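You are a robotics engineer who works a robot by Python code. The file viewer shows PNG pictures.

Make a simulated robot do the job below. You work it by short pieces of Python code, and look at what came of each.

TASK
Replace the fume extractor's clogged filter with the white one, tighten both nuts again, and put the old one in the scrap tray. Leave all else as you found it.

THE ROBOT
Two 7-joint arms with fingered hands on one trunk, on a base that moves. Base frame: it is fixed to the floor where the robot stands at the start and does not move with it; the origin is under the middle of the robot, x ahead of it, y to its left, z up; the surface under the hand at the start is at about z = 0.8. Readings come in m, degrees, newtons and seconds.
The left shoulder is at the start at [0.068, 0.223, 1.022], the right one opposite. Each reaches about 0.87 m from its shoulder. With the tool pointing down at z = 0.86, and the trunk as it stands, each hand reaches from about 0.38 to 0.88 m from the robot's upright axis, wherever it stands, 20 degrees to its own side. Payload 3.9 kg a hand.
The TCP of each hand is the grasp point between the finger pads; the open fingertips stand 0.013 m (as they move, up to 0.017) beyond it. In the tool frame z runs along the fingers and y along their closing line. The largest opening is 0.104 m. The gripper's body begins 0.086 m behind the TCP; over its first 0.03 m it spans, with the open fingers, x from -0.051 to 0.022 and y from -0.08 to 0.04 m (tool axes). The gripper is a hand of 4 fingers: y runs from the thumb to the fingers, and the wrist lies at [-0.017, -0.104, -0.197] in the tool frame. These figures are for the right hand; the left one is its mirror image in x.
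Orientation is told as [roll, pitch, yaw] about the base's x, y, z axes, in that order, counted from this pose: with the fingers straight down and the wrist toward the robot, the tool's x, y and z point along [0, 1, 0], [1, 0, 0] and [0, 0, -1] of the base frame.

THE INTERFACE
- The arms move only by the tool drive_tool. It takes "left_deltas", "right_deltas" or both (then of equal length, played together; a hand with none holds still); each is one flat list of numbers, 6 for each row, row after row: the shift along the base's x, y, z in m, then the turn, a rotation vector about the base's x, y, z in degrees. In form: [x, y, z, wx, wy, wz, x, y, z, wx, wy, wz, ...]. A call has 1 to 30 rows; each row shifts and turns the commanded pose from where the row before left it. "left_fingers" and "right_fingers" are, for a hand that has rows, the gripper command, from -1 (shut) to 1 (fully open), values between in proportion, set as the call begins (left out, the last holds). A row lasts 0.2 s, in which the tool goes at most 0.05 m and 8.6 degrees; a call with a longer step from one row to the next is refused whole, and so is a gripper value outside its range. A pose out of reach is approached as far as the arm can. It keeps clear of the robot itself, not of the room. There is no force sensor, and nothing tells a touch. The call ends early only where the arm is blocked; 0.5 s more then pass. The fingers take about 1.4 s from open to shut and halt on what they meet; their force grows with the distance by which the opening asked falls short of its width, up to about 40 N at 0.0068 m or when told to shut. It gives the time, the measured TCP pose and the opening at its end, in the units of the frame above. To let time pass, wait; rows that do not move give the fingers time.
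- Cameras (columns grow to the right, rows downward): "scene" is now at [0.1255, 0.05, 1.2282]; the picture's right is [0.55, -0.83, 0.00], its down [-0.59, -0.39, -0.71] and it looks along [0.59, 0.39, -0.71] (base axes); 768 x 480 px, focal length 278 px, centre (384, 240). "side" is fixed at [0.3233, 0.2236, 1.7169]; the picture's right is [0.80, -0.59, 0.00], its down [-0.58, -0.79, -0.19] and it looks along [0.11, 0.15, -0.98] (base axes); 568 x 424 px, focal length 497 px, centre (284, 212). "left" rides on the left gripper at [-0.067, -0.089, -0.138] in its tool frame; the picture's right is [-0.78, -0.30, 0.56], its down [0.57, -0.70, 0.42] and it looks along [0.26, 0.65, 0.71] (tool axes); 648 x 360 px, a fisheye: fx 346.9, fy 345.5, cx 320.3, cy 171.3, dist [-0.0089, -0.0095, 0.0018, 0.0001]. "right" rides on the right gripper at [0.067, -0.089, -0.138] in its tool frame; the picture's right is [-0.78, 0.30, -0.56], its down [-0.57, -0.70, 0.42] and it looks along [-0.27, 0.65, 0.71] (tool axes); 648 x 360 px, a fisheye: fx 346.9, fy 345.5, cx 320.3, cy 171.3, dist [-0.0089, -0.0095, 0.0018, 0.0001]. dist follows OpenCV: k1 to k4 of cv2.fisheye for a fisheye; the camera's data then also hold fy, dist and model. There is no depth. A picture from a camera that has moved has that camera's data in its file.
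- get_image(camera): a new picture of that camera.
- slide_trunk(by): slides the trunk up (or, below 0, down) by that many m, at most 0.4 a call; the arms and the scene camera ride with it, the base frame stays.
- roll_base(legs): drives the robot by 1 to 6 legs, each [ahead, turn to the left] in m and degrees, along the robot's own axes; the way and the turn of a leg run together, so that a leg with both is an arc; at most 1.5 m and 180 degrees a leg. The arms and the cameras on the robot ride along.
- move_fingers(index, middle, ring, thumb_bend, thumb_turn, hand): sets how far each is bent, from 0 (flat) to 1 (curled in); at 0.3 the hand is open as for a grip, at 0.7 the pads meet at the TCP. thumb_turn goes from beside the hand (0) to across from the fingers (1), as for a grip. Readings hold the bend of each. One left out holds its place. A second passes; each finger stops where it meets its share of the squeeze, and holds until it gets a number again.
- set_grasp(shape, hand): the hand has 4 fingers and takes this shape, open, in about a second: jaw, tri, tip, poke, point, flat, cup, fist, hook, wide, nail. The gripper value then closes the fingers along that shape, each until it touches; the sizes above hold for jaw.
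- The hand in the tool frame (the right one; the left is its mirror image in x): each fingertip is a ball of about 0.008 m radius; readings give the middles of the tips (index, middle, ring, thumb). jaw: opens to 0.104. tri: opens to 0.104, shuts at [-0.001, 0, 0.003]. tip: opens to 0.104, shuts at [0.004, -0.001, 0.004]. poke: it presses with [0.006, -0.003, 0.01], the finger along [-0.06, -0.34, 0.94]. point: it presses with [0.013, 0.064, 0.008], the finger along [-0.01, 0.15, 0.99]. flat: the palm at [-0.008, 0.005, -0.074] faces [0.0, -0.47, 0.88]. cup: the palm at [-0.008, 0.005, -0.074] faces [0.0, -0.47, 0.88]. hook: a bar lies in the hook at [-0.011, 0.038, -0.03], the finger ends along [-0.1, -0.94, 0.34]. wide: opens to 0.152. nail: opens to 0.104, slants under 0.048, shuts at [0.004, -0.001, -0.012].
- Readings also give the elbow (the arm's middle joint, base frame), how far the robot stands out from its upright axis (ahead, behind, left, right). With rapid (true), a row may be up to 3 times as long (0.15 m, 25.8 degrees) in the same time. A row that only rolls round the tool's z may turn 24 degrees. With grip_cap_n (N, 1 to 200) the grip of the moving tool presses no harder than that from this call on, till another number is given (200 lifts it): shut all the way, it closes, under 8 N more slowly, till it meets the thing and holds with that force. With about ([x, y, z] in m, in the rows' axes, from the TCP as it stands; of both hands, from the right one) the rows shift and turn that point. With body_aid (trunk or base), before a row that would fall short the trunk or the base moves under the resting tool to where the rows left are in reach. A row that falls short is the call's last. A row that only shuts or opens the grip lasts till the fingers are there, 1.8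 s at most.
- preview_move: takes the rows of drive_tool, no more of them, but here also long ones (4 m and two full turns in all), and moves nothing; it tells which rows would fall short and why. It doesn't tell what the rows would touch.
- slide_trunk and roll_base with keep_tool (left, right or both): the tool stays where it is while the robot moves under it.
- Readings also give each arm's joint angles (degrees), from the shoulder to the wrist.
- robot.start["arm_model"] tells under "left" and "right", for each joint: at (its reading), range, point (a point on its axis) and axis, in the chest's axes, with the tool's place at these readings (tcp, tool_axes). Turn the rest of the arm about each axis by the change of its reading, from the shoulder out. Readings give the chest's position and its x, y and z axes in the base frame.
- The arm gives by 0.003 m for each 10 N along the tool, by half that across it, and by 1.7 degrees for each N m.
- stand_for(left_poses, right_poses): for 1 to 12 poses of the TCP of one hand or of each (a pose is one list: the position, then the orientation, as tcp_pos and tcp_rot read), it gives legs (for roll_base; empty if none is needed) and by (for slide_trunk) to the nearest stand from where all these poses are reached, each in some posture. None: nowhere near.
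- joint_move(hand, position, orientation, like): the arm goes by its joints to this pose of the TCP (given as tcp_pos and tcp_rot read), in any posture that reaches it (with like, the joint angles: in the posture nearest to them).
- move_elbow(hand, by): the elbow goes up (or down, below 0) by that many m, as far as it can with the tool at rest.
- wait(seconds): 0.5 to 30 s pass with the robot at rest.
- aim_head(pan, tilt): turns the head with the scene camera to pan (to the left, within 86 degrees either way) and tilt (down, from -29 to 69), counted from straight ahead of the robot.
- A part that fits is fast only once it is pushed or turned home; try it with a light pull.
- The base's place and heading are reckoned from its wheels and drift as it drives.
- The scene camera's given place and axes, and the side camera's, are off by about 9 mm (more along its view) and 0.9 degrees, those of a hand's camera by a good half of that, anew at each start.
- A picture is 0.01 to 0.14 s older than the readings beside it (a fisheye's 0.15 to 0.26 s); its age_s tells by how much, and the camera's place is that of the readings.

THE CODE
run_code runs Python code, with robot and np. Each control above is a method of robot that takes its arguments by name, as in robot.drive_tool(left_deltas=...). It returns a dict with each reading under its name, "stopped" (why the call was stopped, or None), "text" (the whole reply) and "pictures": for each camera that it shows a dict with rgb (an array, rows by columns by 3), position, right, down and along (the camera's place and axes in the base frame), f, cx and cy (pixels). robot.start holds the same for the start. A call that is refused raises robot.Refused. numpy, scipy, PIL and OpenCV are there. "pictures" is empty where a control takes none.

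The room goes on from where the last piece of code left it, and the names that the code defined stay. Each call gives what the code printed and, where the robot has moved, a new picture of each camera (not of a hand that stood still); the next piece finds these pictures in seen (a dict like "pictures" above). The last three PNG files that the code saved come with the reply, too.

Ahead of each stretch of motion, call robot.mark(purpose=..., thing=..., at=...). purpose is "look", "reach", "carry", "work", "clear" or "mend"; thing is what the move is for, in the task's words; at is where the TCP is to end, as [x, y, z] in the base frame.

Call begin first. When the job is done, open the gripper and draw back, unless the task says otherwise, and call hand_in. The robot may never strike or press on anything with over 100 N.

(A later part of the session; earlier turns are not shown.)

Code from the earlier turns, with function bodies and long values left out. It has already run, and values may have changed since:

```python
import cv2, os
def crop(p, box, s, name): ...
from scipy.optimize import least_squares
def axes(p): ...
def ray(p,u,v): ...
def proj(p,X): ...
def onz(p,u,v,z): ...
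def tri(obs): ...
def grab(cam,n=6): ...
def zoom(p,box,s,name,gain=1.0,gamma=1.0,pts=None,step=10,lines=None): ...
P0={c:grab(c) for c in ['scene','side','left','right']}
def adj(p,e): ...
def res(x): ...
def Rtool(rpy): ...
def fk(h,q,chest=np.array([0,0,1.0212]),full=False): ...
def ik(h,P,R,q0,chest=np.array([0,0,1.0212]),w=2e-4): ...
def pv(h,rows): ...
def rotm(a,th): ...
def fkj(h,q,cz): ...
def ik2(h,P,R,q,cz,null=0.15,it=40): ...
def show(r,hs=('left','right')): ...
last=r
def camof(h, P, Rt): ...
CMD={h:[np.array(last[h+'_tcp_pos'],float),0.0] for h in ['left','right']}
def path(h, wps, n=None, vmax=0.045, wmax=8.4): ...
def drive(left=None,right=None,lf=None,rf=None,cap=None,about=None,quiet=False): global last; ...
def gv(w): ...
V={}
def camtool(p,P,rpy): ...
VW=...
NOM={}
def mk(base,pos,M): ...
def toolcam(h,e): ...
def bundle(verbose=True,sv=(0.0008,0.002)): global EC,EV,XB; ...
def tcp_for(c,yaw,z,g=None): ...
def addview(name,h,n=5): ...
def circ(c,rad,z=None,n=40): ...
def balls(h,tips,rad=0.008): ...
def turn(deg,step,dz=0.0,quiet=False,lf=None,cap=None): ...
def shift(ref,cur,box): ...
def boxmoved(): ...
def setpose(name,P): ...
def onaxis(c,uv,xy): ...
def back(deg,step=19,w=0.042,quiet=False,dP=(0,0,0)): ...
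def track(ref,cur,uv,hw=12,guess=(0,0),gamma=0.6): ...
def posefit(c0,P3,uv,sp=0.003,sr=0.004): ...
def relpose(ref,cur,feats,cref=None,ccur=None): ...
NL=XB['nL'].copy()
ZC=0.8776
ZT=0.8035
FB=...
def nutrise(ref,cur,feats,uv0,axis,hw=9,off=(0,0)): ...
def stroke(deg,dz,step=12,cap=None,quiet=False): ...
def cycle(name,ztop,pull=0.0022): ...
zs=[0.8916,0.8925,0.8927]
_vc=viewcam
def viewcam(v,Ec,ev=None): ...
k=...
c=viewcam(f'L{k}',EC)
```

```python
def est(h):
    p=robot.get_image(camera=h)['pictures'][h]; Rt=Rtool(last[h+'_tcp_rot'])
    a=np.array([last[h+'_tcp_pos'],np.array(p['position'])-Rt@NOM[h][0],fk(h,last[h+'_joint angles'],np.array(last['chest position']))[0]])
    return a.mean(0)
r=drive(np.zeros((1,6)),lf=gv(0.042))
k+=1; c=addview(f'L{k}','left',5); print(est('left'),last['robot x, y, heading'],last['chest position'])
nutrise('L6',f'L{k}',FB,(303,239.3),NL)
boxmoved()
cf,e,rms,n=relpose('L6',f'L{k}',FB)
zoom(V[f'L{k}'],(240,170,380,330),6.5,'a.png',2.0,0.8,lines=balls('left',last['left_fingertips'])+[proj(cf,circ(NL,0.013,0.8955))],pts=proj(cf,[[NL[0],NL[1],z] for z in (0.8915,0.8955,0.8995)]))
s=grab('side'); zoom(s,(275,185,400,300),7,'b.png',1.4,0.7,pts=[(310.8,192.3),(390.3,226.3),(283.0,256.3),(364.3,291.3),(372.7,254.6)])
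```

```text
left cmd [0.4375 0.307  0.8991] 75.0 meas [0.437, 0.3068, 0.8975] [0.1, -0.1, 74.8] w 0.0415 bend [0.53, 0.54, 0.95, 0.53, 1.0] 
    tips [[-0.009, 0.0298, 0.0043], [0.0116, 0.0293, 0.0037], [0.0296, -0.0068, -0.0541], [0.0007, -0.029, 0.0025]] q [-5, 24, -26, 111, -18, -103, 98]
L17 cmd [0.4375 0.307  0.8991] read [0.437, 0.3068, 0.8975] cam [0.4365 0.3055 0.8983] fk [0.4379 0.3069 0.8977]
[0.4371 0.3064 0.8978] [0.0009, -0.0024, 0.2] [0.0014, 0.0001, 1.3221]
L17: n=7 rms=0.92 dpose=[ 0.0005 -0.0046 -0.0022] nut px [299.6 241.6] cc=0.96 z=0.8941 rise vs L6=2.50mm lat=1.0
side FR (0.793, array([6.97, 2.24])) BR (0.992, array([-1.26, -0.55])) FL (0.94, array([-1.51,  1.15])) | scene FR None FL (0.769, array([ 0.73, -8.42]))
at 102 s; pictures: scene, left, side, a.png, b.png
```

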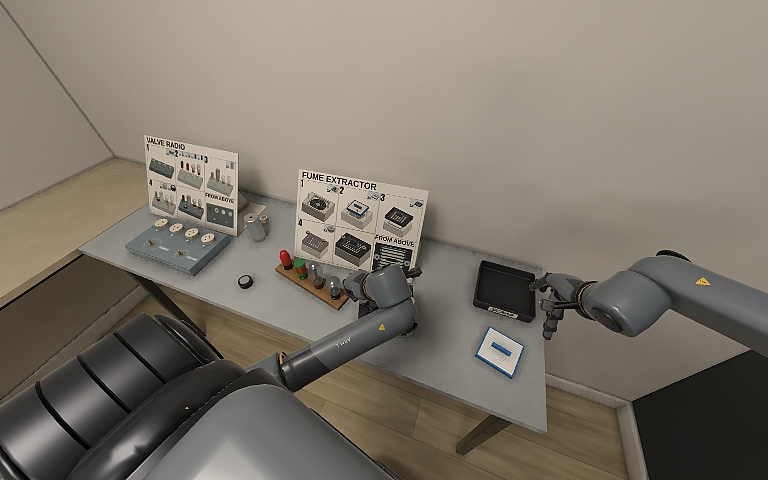

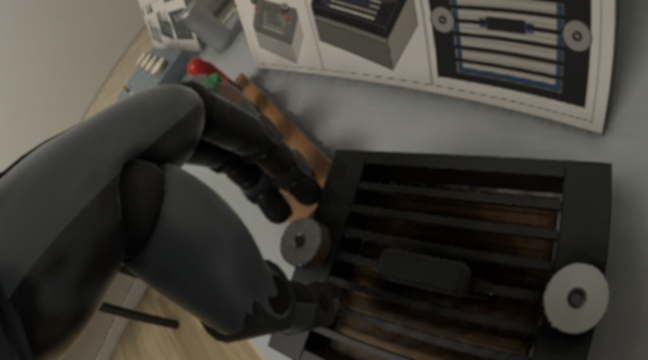

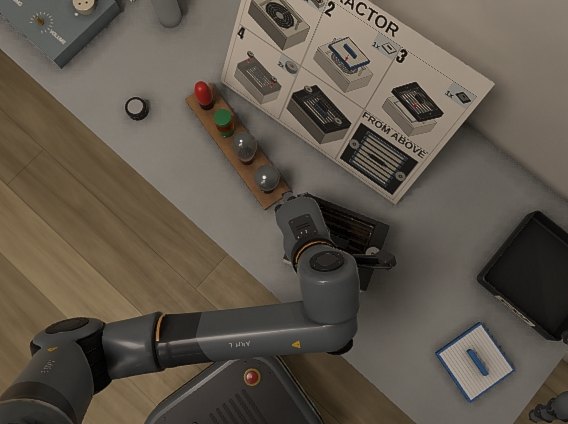

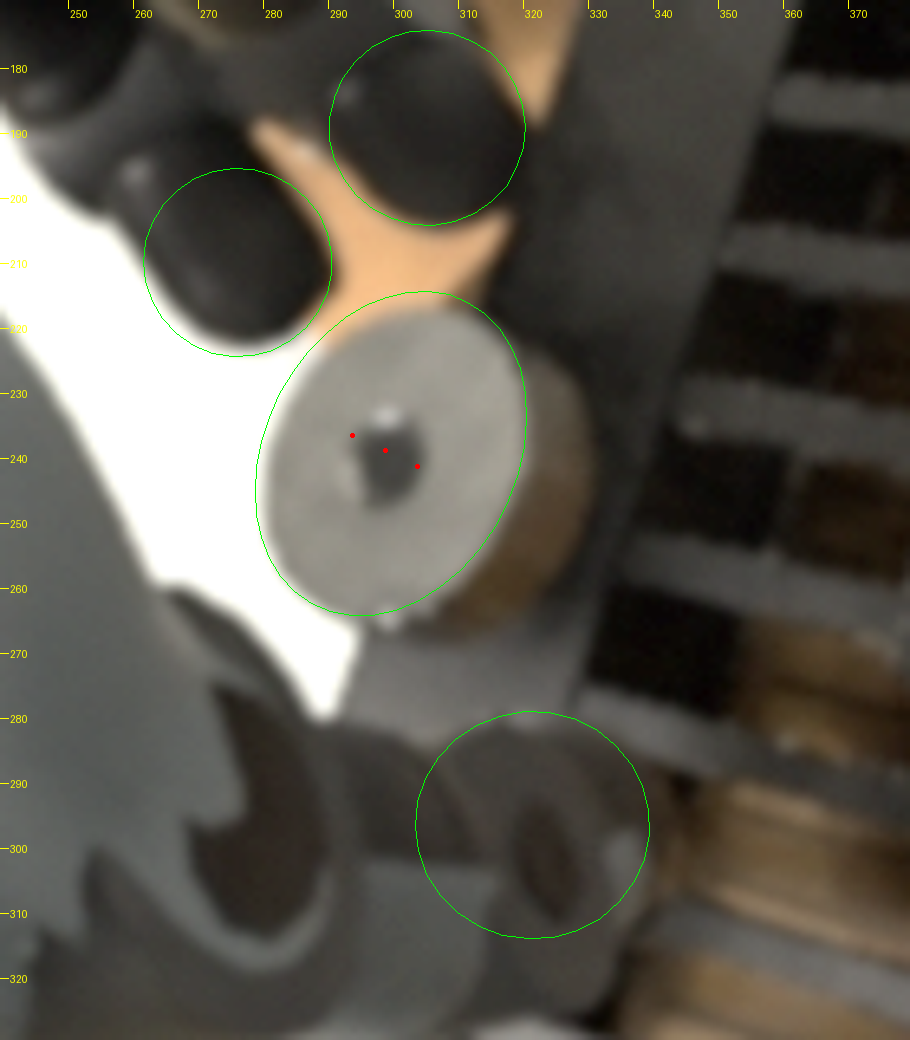

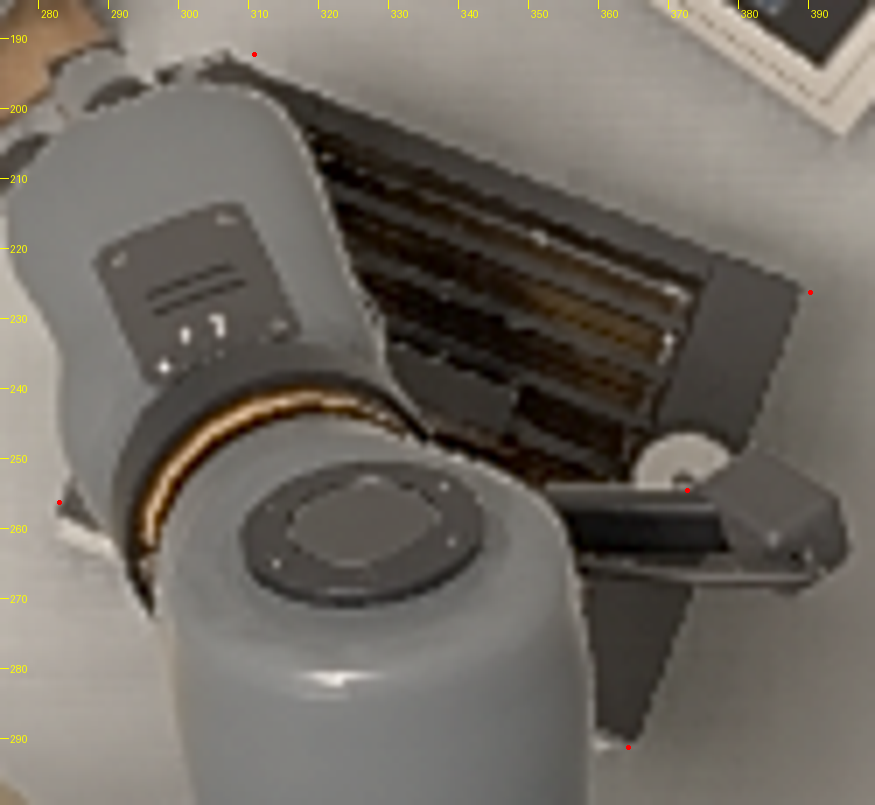

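```python
from scipy.ndimage import map_coordinates, gaussian_filter
def grayf(p,sg=0.7):
    return [gaussian_filter((p['rgb'][:,:,i]/255.)**0.6,sg) for i in range(3)]
def edgesearch(G,uv,nrm,R=4.0):
    t=np.arange(-R-0.75,R+0.76,0.25); pts=uv[:,None,:]+t[None,:,None]*nrm[:,None,:]
    g=0
    for ch in G:
        I=map_coordinates(ch,[pts[...,1],pts[...,0]],order=1,mode='nearest'); g=g+((I[:,6:]-I[:,:-6])/1.5)**2
    g=np.sqrt(g/3); tt=t[3:-3]; gw=g*np.exp(-0.5*(tt/(1.2*R))**2); j=gw.argmax(1); ok=(j>0)&(j<len(tt)-1)
    off=np.zeros(len(uv))
    for i in range(len(uv)):
        lo,hi=max(j[i]-4,0),min(j[i]+5,len(tt)); w=np.maximum(g[i,lo:hi]-0.6*g[i,j[i]],0); off[i]=(w*tt[lo:hi]).sum()/max(w.sum(),1e-9)
    return off,g[np.arange(len(uv)),j],ok
def edgefit(p,model,x0,prior,mask=None,Rs=(5,3,2,1.5),gmin=0.008):
    # model(x)-> list of projected polylines (pixels)
    G=grayf(p); x=np.array(x0,float); Hh,Ww=G[0].shape
    for R in Rs:
        L=model(x); uv=np.vstack(L); T=np.vstack([np.gradient(l,axis=0) for l in L]); T/=np.linalg.norm(T,axis=1)[:,None]; N=np.c_[-T[:,1],T[:,0]]
        off,g,ok=edgesearch(G,uv,N,R); ok&=(g>gmin)&(uv[:,0]>3)&(uv[:,0]<Ww-4)&(uv[:,1]>3)&(uv[:,1]<Hh-4)
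        if mask is not None: ok&=~mask[np.clip(uv[:,1].round().astype(int),0,Hh-1),np.clip(uv[:,0].round().astype(int),0,Ww-1)]
        tgt=uv+off[:,None]*N
        def f(y): return np.r_[(((np.vstack(model(y))-tgt)*N).sum(1))[ok]/0.7,(y-x0)/prior]
        s=least_squares(f,x,loss='soft_l1',x_scale=prior); x=s.x
    rr=s.fun[:ok.sum()]*0.7
    return x,float(np.median(abs(rr))),int(ok.sum()),tgt[ok]
def seg(a,b,n=14,m=0.06): t=np.linspace(m,1-m,n)[:,None]; return np.array(a)*(1-t)+np.array(b)*t
def handmask(h,tips):
    m=np.zeros((360,648),np.uint8)
    poly=np.array([(0,170),(90,100),(190,78),(270,108),(305,150),(300,200),(255,225),(262,255),(300,280),(300,345),(200,345),(120,360),(0,360)])
    if h=='right': poly=np.c_[638-poly[:,0],poly[:,1]]
    cv2.fillPoly(m,[poly.astype(np.int32)],1)
    for b in balls(h,[tips[0],tips[1]],0.0098)+balls(h,[tips[3]],0.0115): cv2.fillPoly(m,[b.round().astype(np.int32)],1)
    tc=toolcam(h,EC[h]); 
    cv2.line(m,tuple(proj(tc,tips[3]).round().astype(int).tolist()),(230 if h=='left' else 408,int(proj(tc,tips[3])[1])+5),1,46)
    return m>0
# box frame: origin between the studs, u along the long side (to the right), w to the back
B0=np.r_[(XB['nL'][:2]+XB['nR'][:2])/2, np.arctan2(*(XB['nR']-XB['nL'])[1::-1])]
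def bw(B,pts):
    pts=np.atleast_2d(np.array(pts,float)); c_,s_=np.cos(B[2]),np.sin(B[2])
    return np.c_[B[0]+c_*pts[:,0]-s_*pts[:,1],B[1]+s_*pts[:,0]+c_*pts[:,1],pts[:,2]]
def wb(B,P):
    P=np.atleast_2d(P); c_,s_=np.cos(B[2]),np.sin(B[2]); d=P[:,:2]-B[:2]
    return np.c_[c_*d[:,0]+s_*d[:,1],-s_*d[:,0]+c_*d[:,1],P[:,2]]
print(B0,np.degrees(B0[2]))
for n in ['FL','FR','BL','BR','nL','nR','hFL','hBL','hFR','bodyFLbot']: print(n,wb(B0,XB[n])[0])
```

```text
[ 0.4698  0.2552 -1.0379] -59.46867793080841
FL [-0.0745 -0.0602  0.8777]
FR [ 0.0742 -0.0603  0.8776]
BL [-0.0746  0.0596  0.8776]
BR [0.0745 0.0598 0.8775]
nL [-0.0631 -0.      0.8915]
nR [ 0.0631 -0.      0.8916]
hFL [-0.0171 -0.0059  0.8943]
hBL [-0.0175  0.0049  0.8943]
hFR [ 0.0181 -0.0048  0.8941]
bodyFLbot [-0.0743 -0.0614  0.8041]
at 102 s; pictures: none, as the robot has not moved
```

```python
c6=viewcam('L6',EC,EV['L6'])
print('window',wb(B0,onz(c6,368,160,ZC)),wb(B0,onz(c6,571,179,ZC)))
UO,WO,UI,WI=0.0745,0.060,0.0505,0.0505
def boxcurves(B,nutR=0.8915,nutL=None):
    L=[seg((-UO,WO,ZC),(UO,WO,ZC),24),seg((-UO,-WO,ZC),(UO,-WO,ZC),24)]
    for s_ in (-1,1):
        L+=[seg((s_*UO,-WO,ZC),(s_*UO,-0.022,ZC),8),seg((s_*UO,0.022,ZC),(s_*UO,WO,ZC),8)]
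    if nutR: L.append(circ((0.063,0,nutR),0.013,n=24))
    if nutL: L.append(circ((-0.063,0,nutL),0.013,n=24))
    return [bw(B,l) for l in L]
def fitbox(name,B,tips,draw=None,nutR=0.8915,nutL=None):
    c0=viewcam(name,EC); h=VW[name][0]; M=handmask(h,tips)
    def cam(x): return adj(c0,np.r_[0,0,x[3],x[4],x[5],0])
    mod=lambda x:[proj(cam(x),l) for l in boxcurves(x[:3],nutR,nutL)]
    x,med,n,tg=edgefit(V[name],mod,np.r_[B,0,0,0],np.array([.005,.005,.03,.001,.002,.002]),M,Rs=(9,5,3,2))
    if draw: zoom(V[name],(200,100,648,360),2.6,draw,1.6,0.6,lines=mod(x),pts=tg,step=20)
    return x[:3],cam(x),med,n
def fitnut(name,cf,axis,z0,tips,draw=None,lat=0.0003,rad=0.013):
    M=handmask(VW[name][0],tips)
    def mod(x):
        top=circ((x[0],x[1],x[2]),rad,n=48); d=cf['position'][:2]-x[:2]; a=np.arctan2(d[1],d[0])+np.linspace(-1.2,1.2,16)
        bot=np.c_[x[0]+rad*np.cos(a),x[1]+rad*np.sin(a),np.full(16,x[2]-0.009)]
        return [proj(cf,top),proj(cf,bot)]
    x,med,n,tg=edgefit(V[name],mod,np.r_[axis[:2],z0],np.array([lat,lat,.004]),M,Rs=(4,3,2,1.5),gmin=0.004)
    if draw:
        u,v=proj(cf,x).astype(int); zoom(V[name],(u-55,v-55,u+55,min(v+55,360)),7,draw,2.0,0.7,lines=mod(x),pts=tg)
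    return x,med,n
tg_=[[-0.008, 0.0175, 0.004], [0.011, 0.0145, 0.004], [0.03, -0.004, -0.064], [0, -0.0168, 0.0025]]
B=B0.copy()
for i,n in enumerate(['L6','L8','L9','L10','L11','L12','L13','L14','L15','L16','L17']):
    tips=last['left_fingertips'] if n=='L17' else tg_
    B,cf,med,m_=fitbox(n,B,tips,draw='a.png' if n=='L17' else None)
    ax=bw(B,(-0.063,0,0))[0]
    x,md,nn=fitnut(n,cf,ax,0.892+0.0003*i,tips,draw='b.png' if n=='L17' else ('c.png' if n=='L16' else None))
    print(n,'axis',ax[:2],'ang %.2f'%np.degrees(B[2]),'med %.2f'%med,m_,'camdz %.4f'%(cf['position'][2]-viewcam(n,EC)['position'][2]),'| nut z %.4f'%x[2],(x[:2]-ax[:2]),'%.2f'%md,nn)
```

```text
window [[-0.0521  0.0512  0.8776]] [[0.0514 0.0517 0.8776]]
L6 axis [0.4372 0.3085] ang -59.36 med 0.33 64 camdz 0.0005 | nut z 0.8934 [-0.  0.] 0.24 15
L8 axis [0.4373 0.3098] ang -59.30 med 0.30 63 camdz 0.0002 | nut z 0.8939 [0.0002 0.0001] 0.20 16
L9 axis [0.4357 0.3094] ang -58.45 med 0.34 64 camdz -0.0003 | nut z 0.8945 [0.0002 0.0001] 0.33 17
L10 axis [0.4354 0.3089] ang -57.81 med 0.32 63 camdz -0.0001 | nut z 0.8951 [0.0001 0.0001] 0.18 14
L11 axis [0.4365 0.309 ] ang -58.35 med 0.36 64 camdz 0.0004 | nut z 0.8957 [0.0002 0.0001] 0.16 18
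L12 axis [0.4387 0.3103] ang -59.94 med 0.30 65 camdz -0.0007 | nut z 0.8953 [0.0003 0.0001] 0.36 18
L13 axis [0.4339 0.3092] ang -57.14 med 0.31 63 camdz -0.0003 | nut z 0.8958 [0. 0.] 0.08 17
L14 axis [0.4369 0.3098] ang -58.28 med 0.33 65 camdz -0.0003 | nut z 0.8965 [0.0005 0.0002] 0.33 19
L15 axis [0.4352 0.3094] ang -56.42 med 0.30 63 camdz -0.0012 | nut z 0.8968 [0.0002 0.0002] 0.44 17
L16 axis [0.4332 0.3075] ang -57.00 med 0.33 64 camdz -0.0001 | nut z 0.8957 [0.0004 0.0002] 0.68 19
L17 axis [0.4351 0.3098] ang -57.87 med 0.29 63 camdz 0.0000 | nut z 0.8923 [-0.0007  0.0028] 0.31 64
at 102 s; pictures: c.png, a.png, b.png
```

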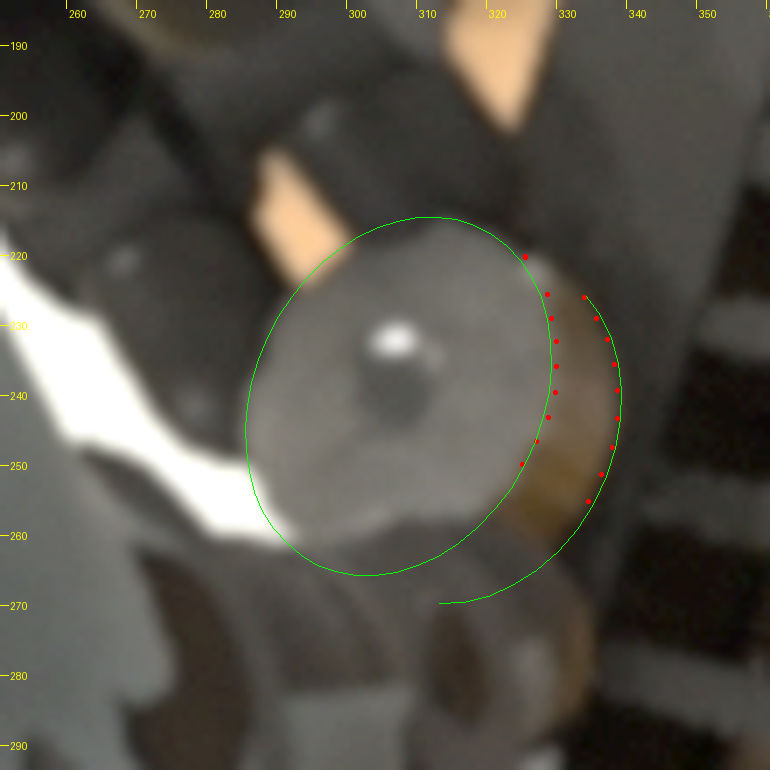

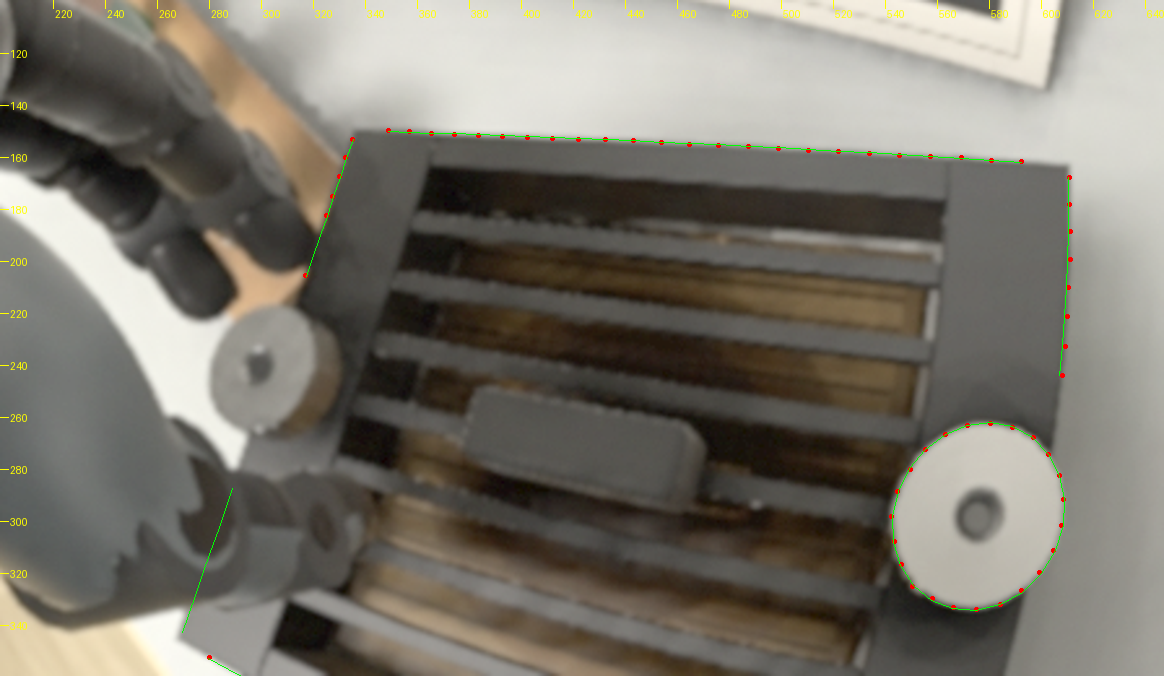

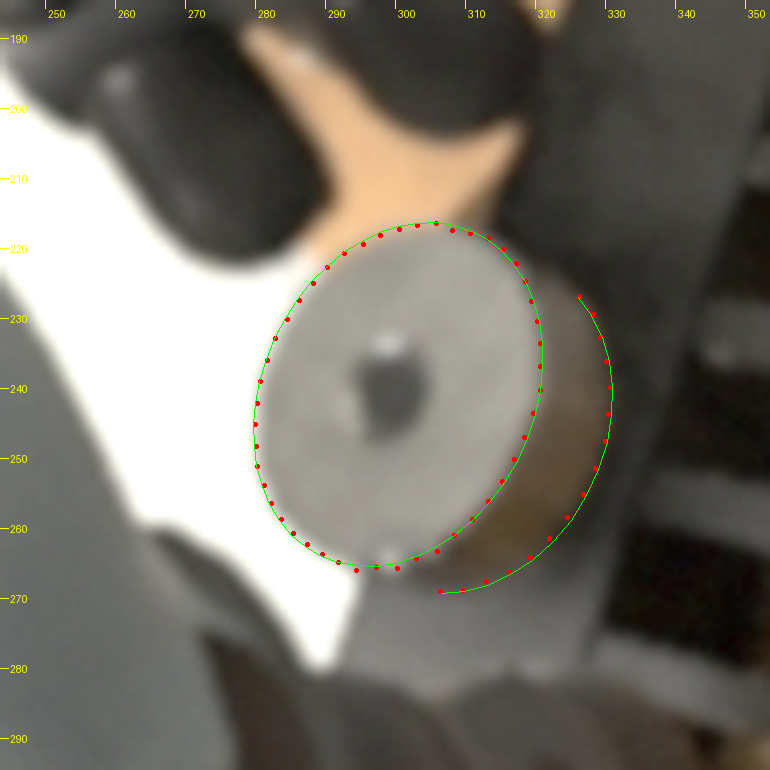

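```python
r=drive([[-0.0016,0.0011,-0.0023,0,0,0]],quiet=True)
r=drive([[0]*6,[0,0,0.002,0,0,0],[0,0,0.002,0,0,0]],lf=-1,cap=12)
k+=1; n=f'L{k}'; c=addview(n,'left',4)
B,cf,med,m_=fitbox(n,B,last['left_fingertips'],draw='a.png'); ax=bw(B,(-0.063,0,0))[0]
x,md,nn=fitnut(n,cf,ax,0.897,last['left_fingertips'],draw='b.png',lat=0.00005)
print(ax,np.degrees(B[2]),x,md,nn)
```

```text
left cmd [0.4359 0.3081 0.9008] 75.0 meas [0.4349, 0.3088, 0.8982] [0.1, -0.1, 74.9] w 0.0186 bend [0.63, 0.64, 1.0, 0.63, 1.0] 
    tips [[-0.0077, 0.0177, 0.0036], [0.0106, 0.0162, 0.0035], [0.0306, -0.0073, -0.0626], [0.0001, -0.0174, 0.0021]] q [-5, 24, -26, 112, -18, -104, 98]
L18 cmd [0.4359 0.3081 0.9008] read [0.4349, 0.3088, 0.8982] cam [0.4351 0.3063 0.8981] fk [0.4363 0.3082 0.8986]
[0.4344 0.3099 0.    ] -57.830710201817084 [0.4344 0.3099 0.8982] 0.3751266931969769 17
at 104 s; pictures: scene, left, side, a.png, b.png
```

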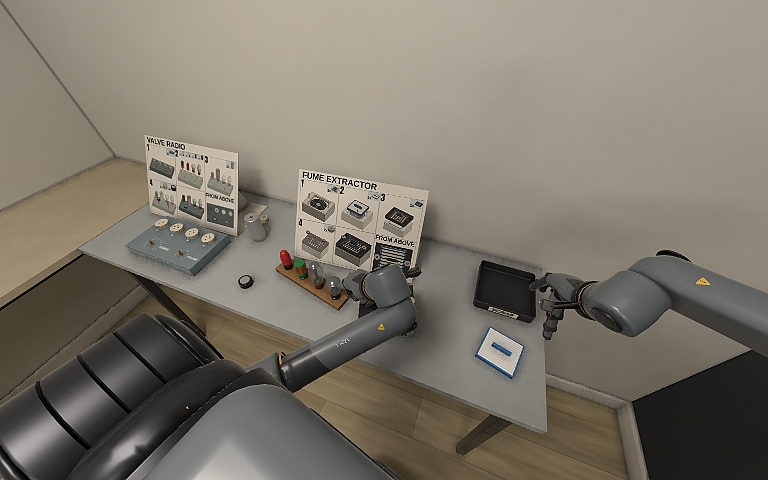

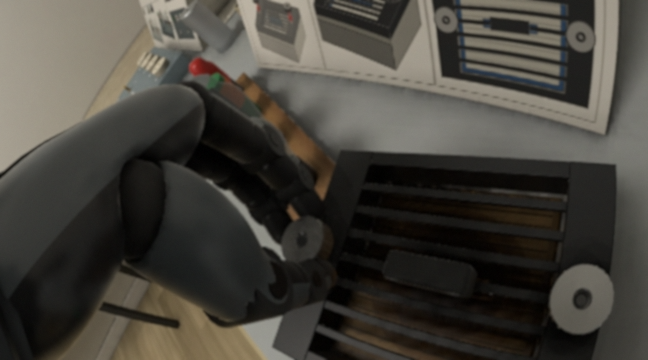

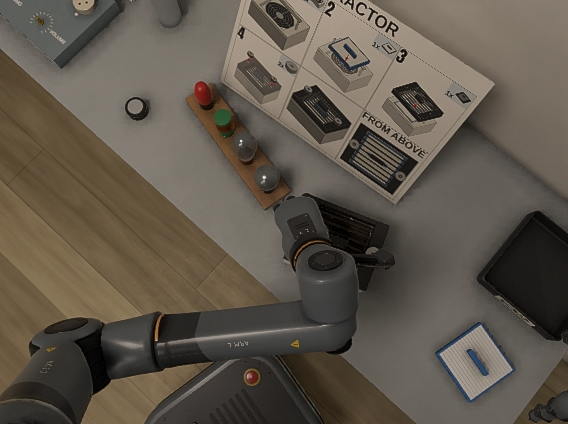

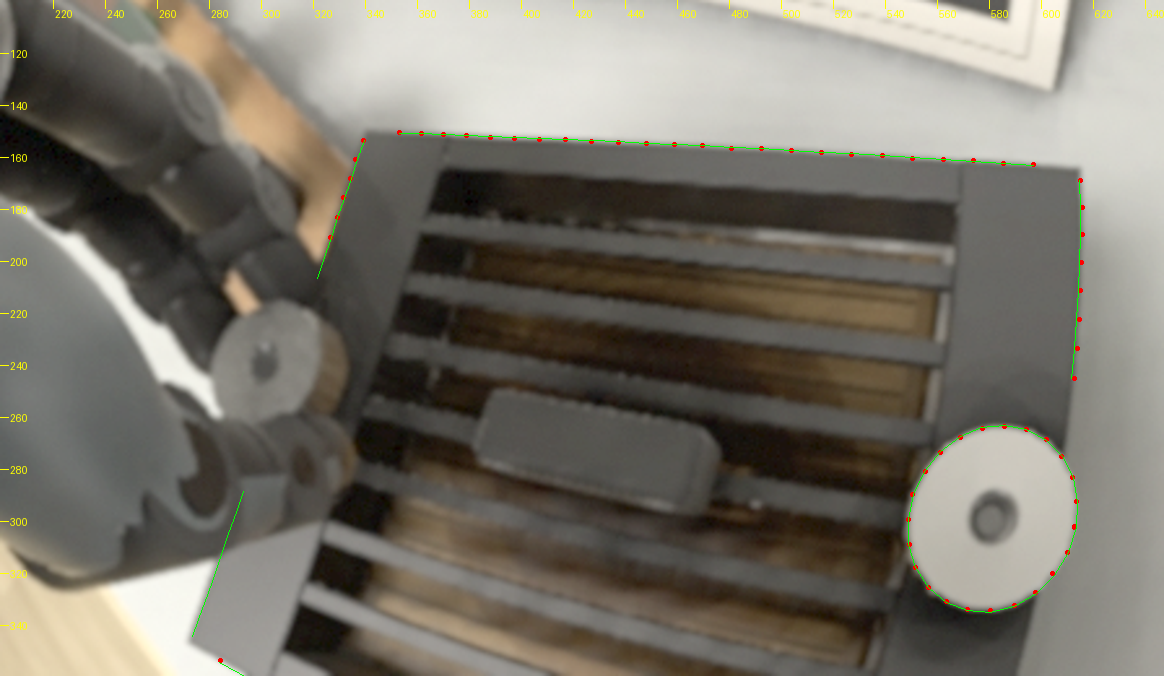

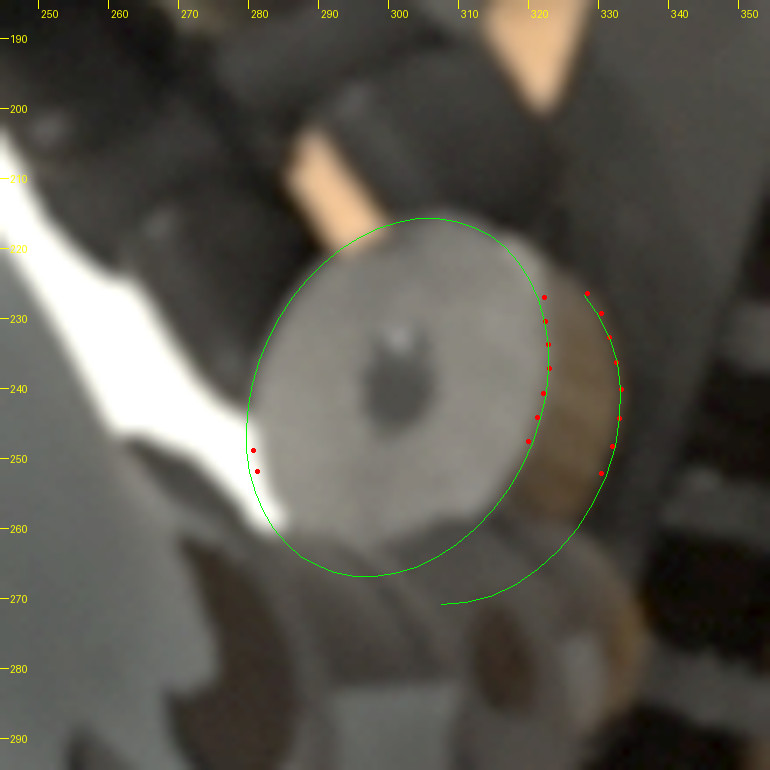

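```python
robot.mark(purpose='carry',thing='left nut',at=[0.335,0.44,0.82])
r=drive([[0,0,0.0025,0,0,0]]*2)
k+=1; n=f'L{k}'; c=addview(n,'left',4)
B,cf,med,m_=fitbox(n,B,last['left_fingertips'],draw='a.png'); ax=bw(B,(-0.063,0,0))[0]
x,md,nn=fitnut(n,cf,ax,0.902,last['left_fingertips'],draw='b.png',lat=0.00005)
print(ax,np.degrees(B[2]),x,md,nn)
```

```text
left cmd [0.4359 0.3081 0.9058] 75.0 meas [0.4358, 0.3086, 0.9042] [0.1, -0.1, 74.8] w 0.0177 bend [0.62, 0.64, 1.0, 0.63, 1.0] 
    tips [[-0.0077, 0.0177, 0.0036], [0.011, 0.0151, 0.0042], [0.0297, -0.0051, -0.0651], [0.0001, -0.0174, 0.0021]] q [-5, 24, -25, 112, -18, -104, 98]
L19 cmd [0.4359 0.3081 0.9058] read [0.4358, 0.3086, 0.9042] cam [0.4357 0.3066 0.9046] fk [0.437  0.308  0.9042]
[0.4347 0.3099 0.    ] -57.90226635218379 [0.4347 0.3099 0.9018] 0.5854960324306948 18
at 105 s; pictures: scene, left, side, a.png, b.png
```

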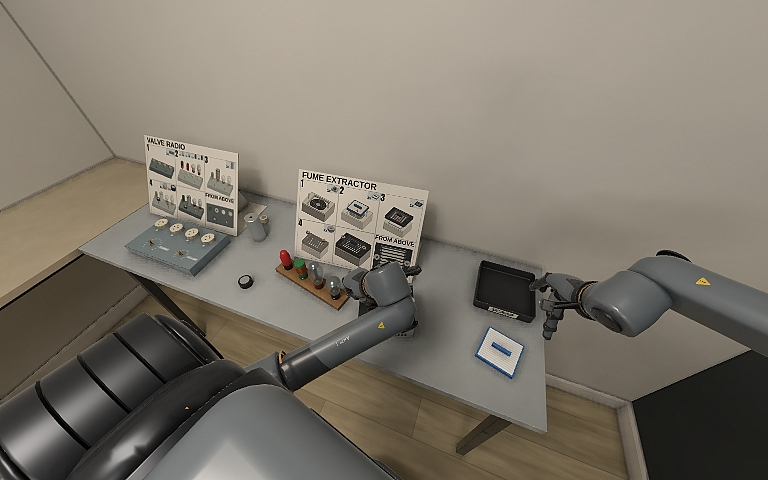

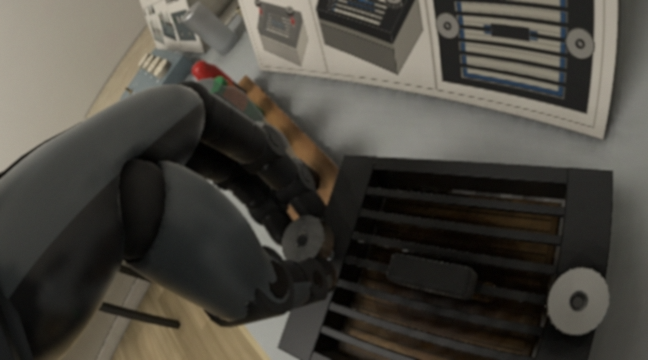

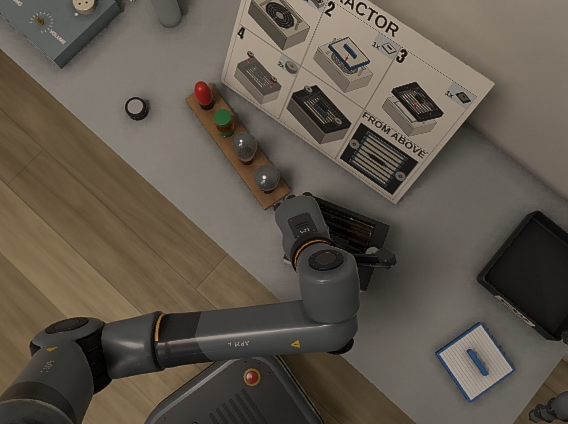

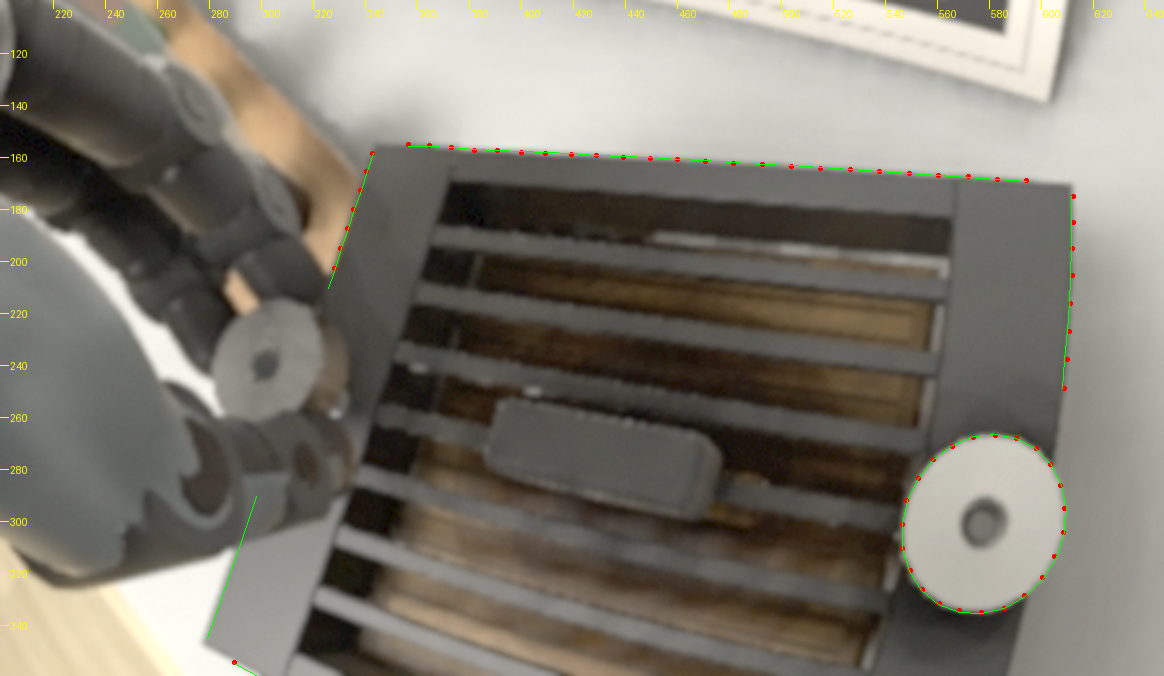

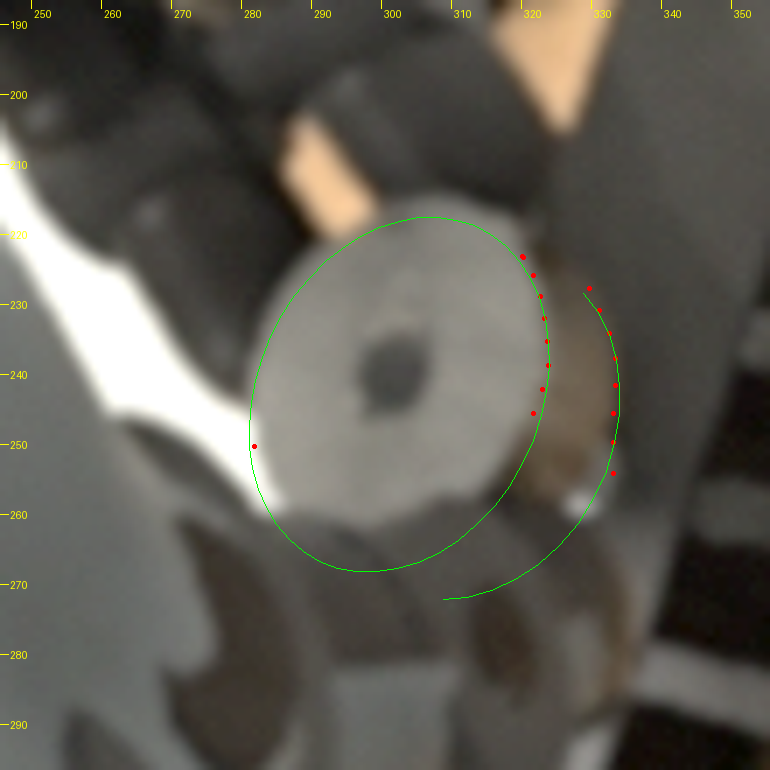

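```python
PA=np.array([0.322,0.455,0.8185]); PB=np.array([0.337,0.382,0.8185])
P=CMD['left'][0]
rows=path('left',[(P+[0,0,0.024],75,0.008),((0.375,0.35,0.945),-20),((PA[0],PA[1],0.875),-120)])
print(len(rows), pv('left',np.r_[rows[:3].sum(0)[None],rows[3:],[[0,0,-0.057,0,0,0]]])['text'].split('\n')[0])
sd=viewcam('S0',EC); s=grab('side')
zoom(s,(60,60,320,300),3.5,'a.png',1.3,0.7,lines=[proj(sd,circ((*PA[:2],ZT),0.013)),proj(sd,circ((*PB[:2],ZT),0.013))],step=20)
```

```text
27 every row is in reach
at 105 s; pictures: scene, side, a.png
```

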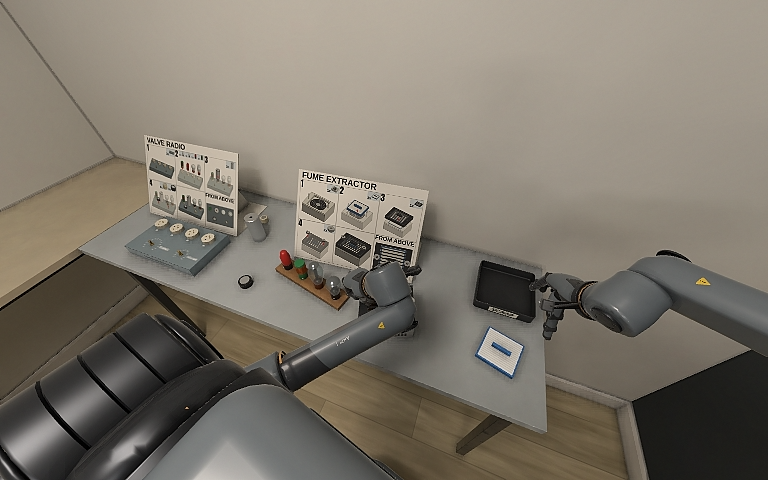

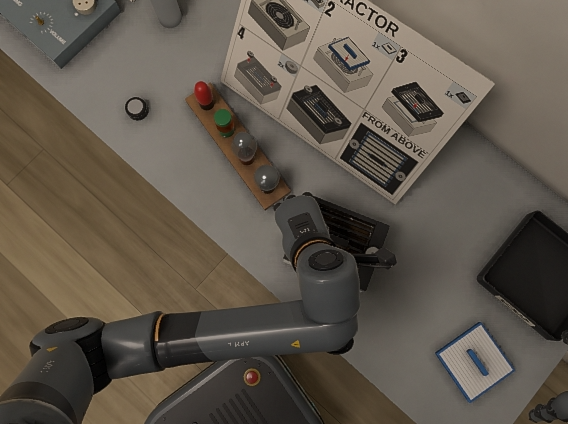

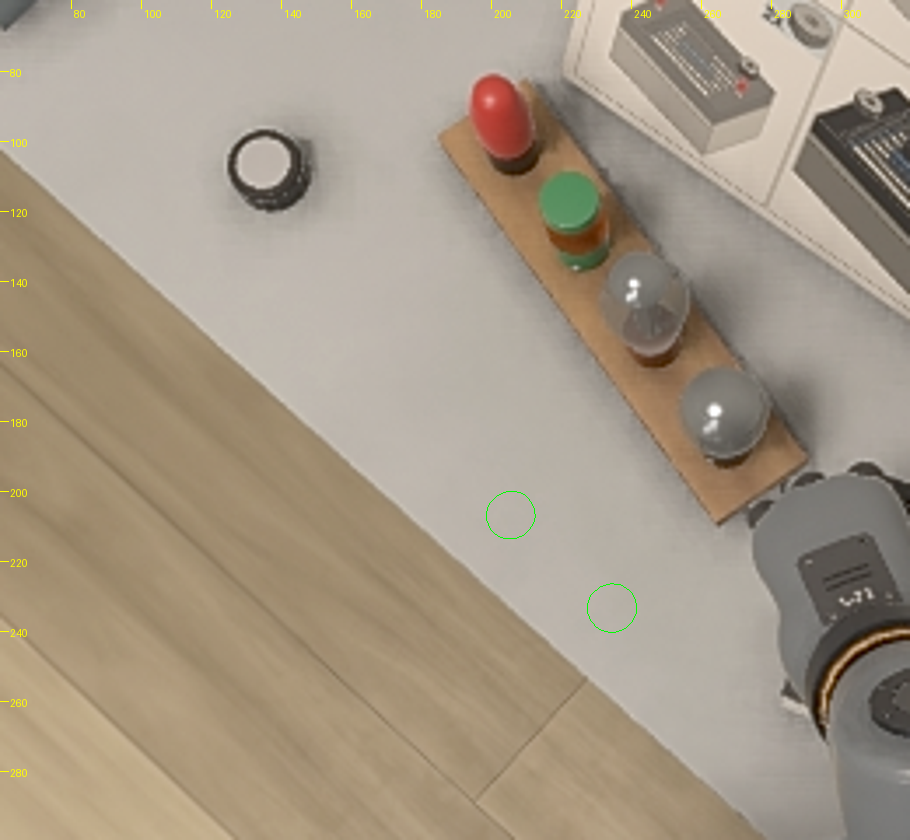

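```python
PA=np.array([0.330,0.457,0.8185]); PB=np.array([0.343,0.384,0.8185])
robot.mark(purpose='carry',thing='left nut',at=list(PA))
P=CMD['left'][0]
rows=path('left',[(P+[0,0,0.024],75,0.008),((0.372,0.35,0.945),-20),((PA[0],PA[1],0.875),-120),((PA[0],PA[1],0.83),-120,0.0225)])
r=drive(rows)
k+=1; n=f'L{k}'; c=addview(n,'left',4)
zoom(V[n],(240,170,380,330),6.5,'a.png',1.5,0.8,lines=balls('left',last['left_fingertips']))
```

```text
left cmd [0.33  0.457 0.83 ] -120.0 meas [0.3311, 0.4554, 0.8287] [-0.1, -0.3, -120.3] w 0.0178 bend [0.63, 0.65, 1.0, 0.63, 1.0] 
    tips [[-0.008, 0.0166, 0.0041], [0.011, 0.0151, 0.0042], [0.0297, -0.0051, -0.0651], [0.0001, -0.0174, 0.0021]] q [-2, 65, -19, 86, 97, -88, -123]
L20 cmd [0.33  0.457 0.83 ] read [0.3311, 0.4554, 0.8287] cam [0.3301 0.4542 0.8284] fk [0.3321 0.4561 0.8292]
at 112 s; pictures: scene, left, side, a.png
```

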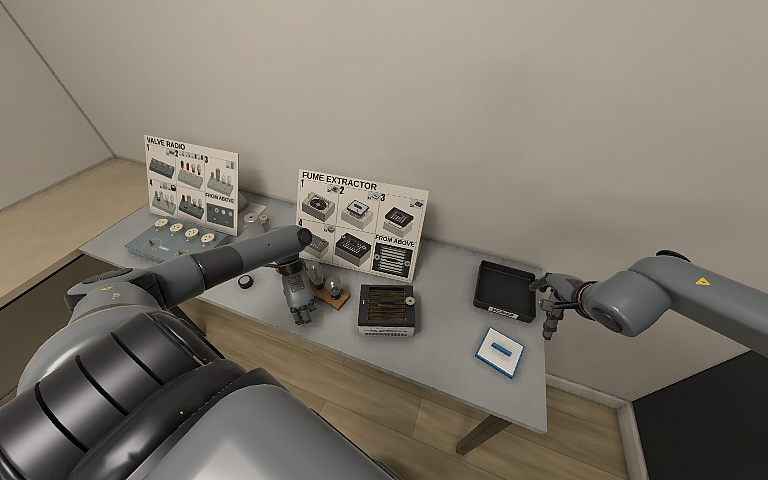

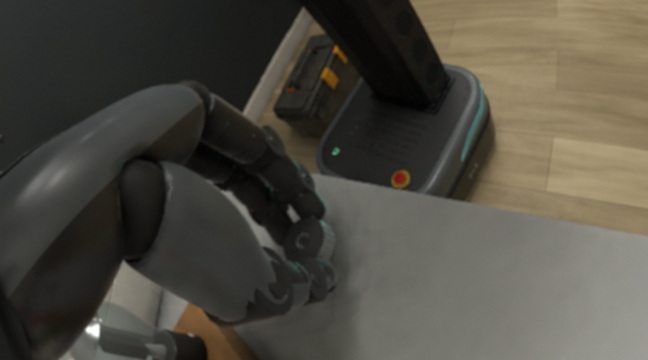

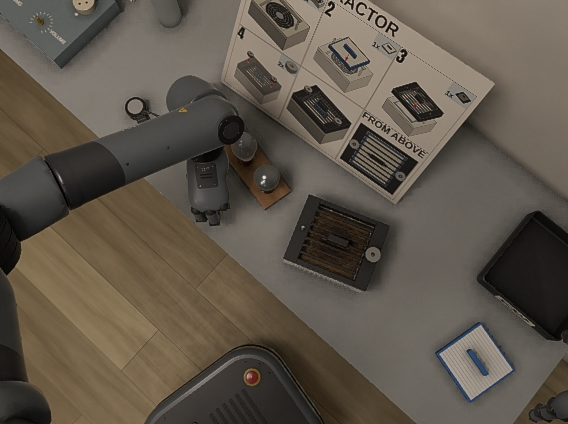

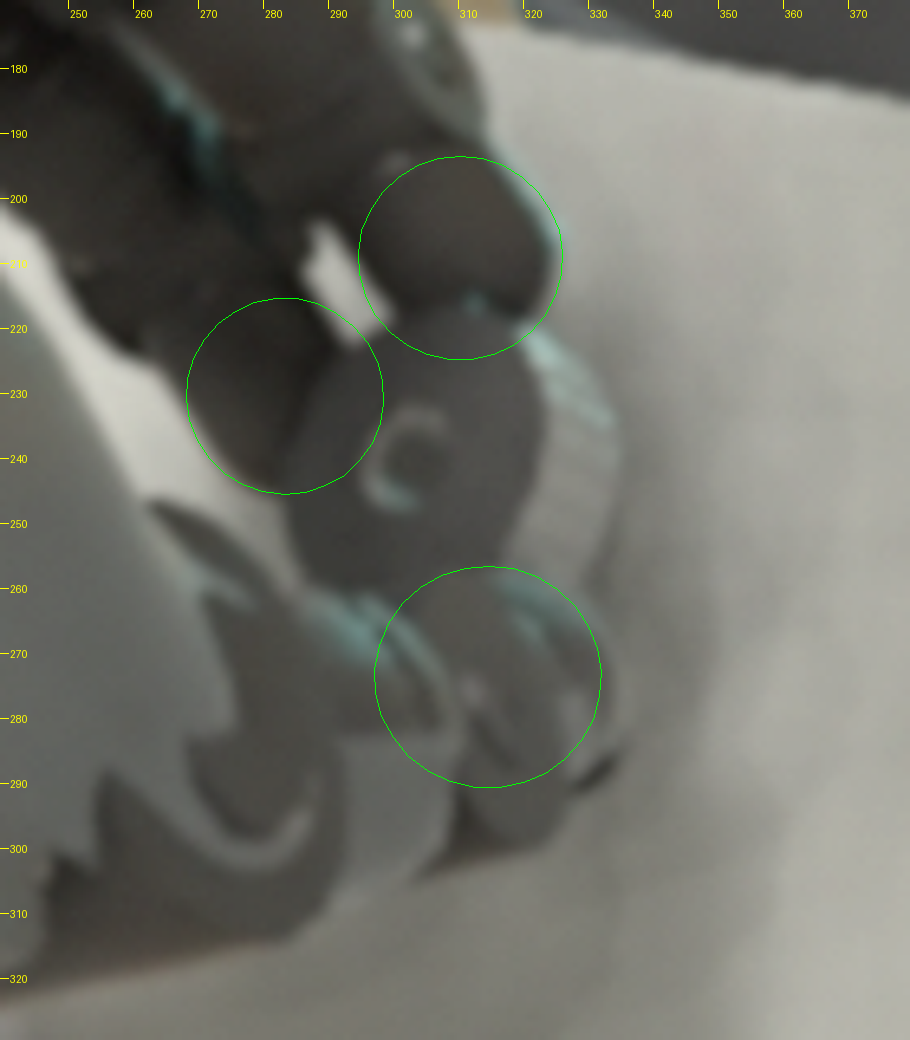

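```python
r=drive([[0,0,-0.006,0,0,0],[0,0,-0.0045,0,0,0]])
robot.mark(purpose='clear',thing='left nut',at=[PA[0],PA[1],0.87])
r=drive(np.zeros((1,6)),lf=gv(0.044))
k+=1; n=f'L{k}'; c=addview(n,'left',4); nA=n
x,md,nn=fitnut(n,c,est('left'),ZT+0.014,last['left_fingertips'],draw='a.png',lat=0.003); print('nut on table',x,md,nn)
def sidebox(s,B,draw=None,nutR=0.8915,nutL=None):
    sd=viewcam('S0',EC); mod=lambda x:[proj(sd,l) for l in boxcurves(x,nutR,nutL)]
    x,med,n,tg=edgefit(s,mod,B,np.array([.01,.01,.1]),None,Rs=(3,2,1.5))
    if draw: zoom(s,(275,185,400,300),7,draw,1.4,0.7,lines=mod(x),pts=tg)
    return x,med,n
Bs0,_,_=sidebox(P0['side'],B0); s=grab('side'); Bs,med,nn=sidebox(s,B,'b.png')
print(Bs0-B0,Bs-Bs0,med,nn); Bside=B0+Bs-Bs0
print('side',Bside,bw(Bside,[(-.063,0,0),(.063,0,0)]),'hand',B,bw(B,[(-.063,0,0),(.063,0,0)]))
```

```text
left cmd [0.33   0.457  0.8195] -120.0 meas [0.3297, 0.4569, 0.8191] [0.0, -0.2, -120.0] w 0.0176 bend [0.63, 0.65, 1.0, 0.63, 1.0] 
    tips [[-0.008, 0.0166, 0.0041], [0.011, 0.0151, 0.0042], [0.0297, -0.0051, -0.0651], [0.0001, -0.0174, 0.0021]] q [-1, 64, -20, 84, 96, -88, -124]
left cmd [0.33   0.457  0.8195] -120.0 meas [0.3295, 0.457, 0.8194] [0.0, -0.1, -120.2] w 0.0437 bend [0.53, 0.53, 0.95, 0.53, 1.0] 
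    tips [[-0.0093, 0.0298, 0.0034], [0.0114, 0.0302, 0.004], [0.0297, -0.0072, -0.055], [0.0003, -0.0315, 0.0027]] q [-1, 64, -20, 84, 96, -88, -124]
L21 cmd [0.33   0.457  0.8195] read [0.3295, 0.457, 0.8194] cam [0.3292 0.4565 0.8195] fk [0.3311 0.4564 0.8193]
nut on table [0.3316 0.4541 0.8109] 0.3421675970272907 54
[-0.0004 -0.0005  0.0026] [-0.001   0.0003  0.0259] 0.23639363709682987 104
side [ 0.4688  0.2555 -1.0121] [[0.4354 0.309  0.    ]
 [0.5022 0.2021 0.    ]] hand [ 0.4682  0.2566 -1.0106] [[0.4347 0.3099 0.    ]
 [0.5016 0.2032 0.    ]]
at 114 s; pictures: scene, left, side, a.png, b.png
```

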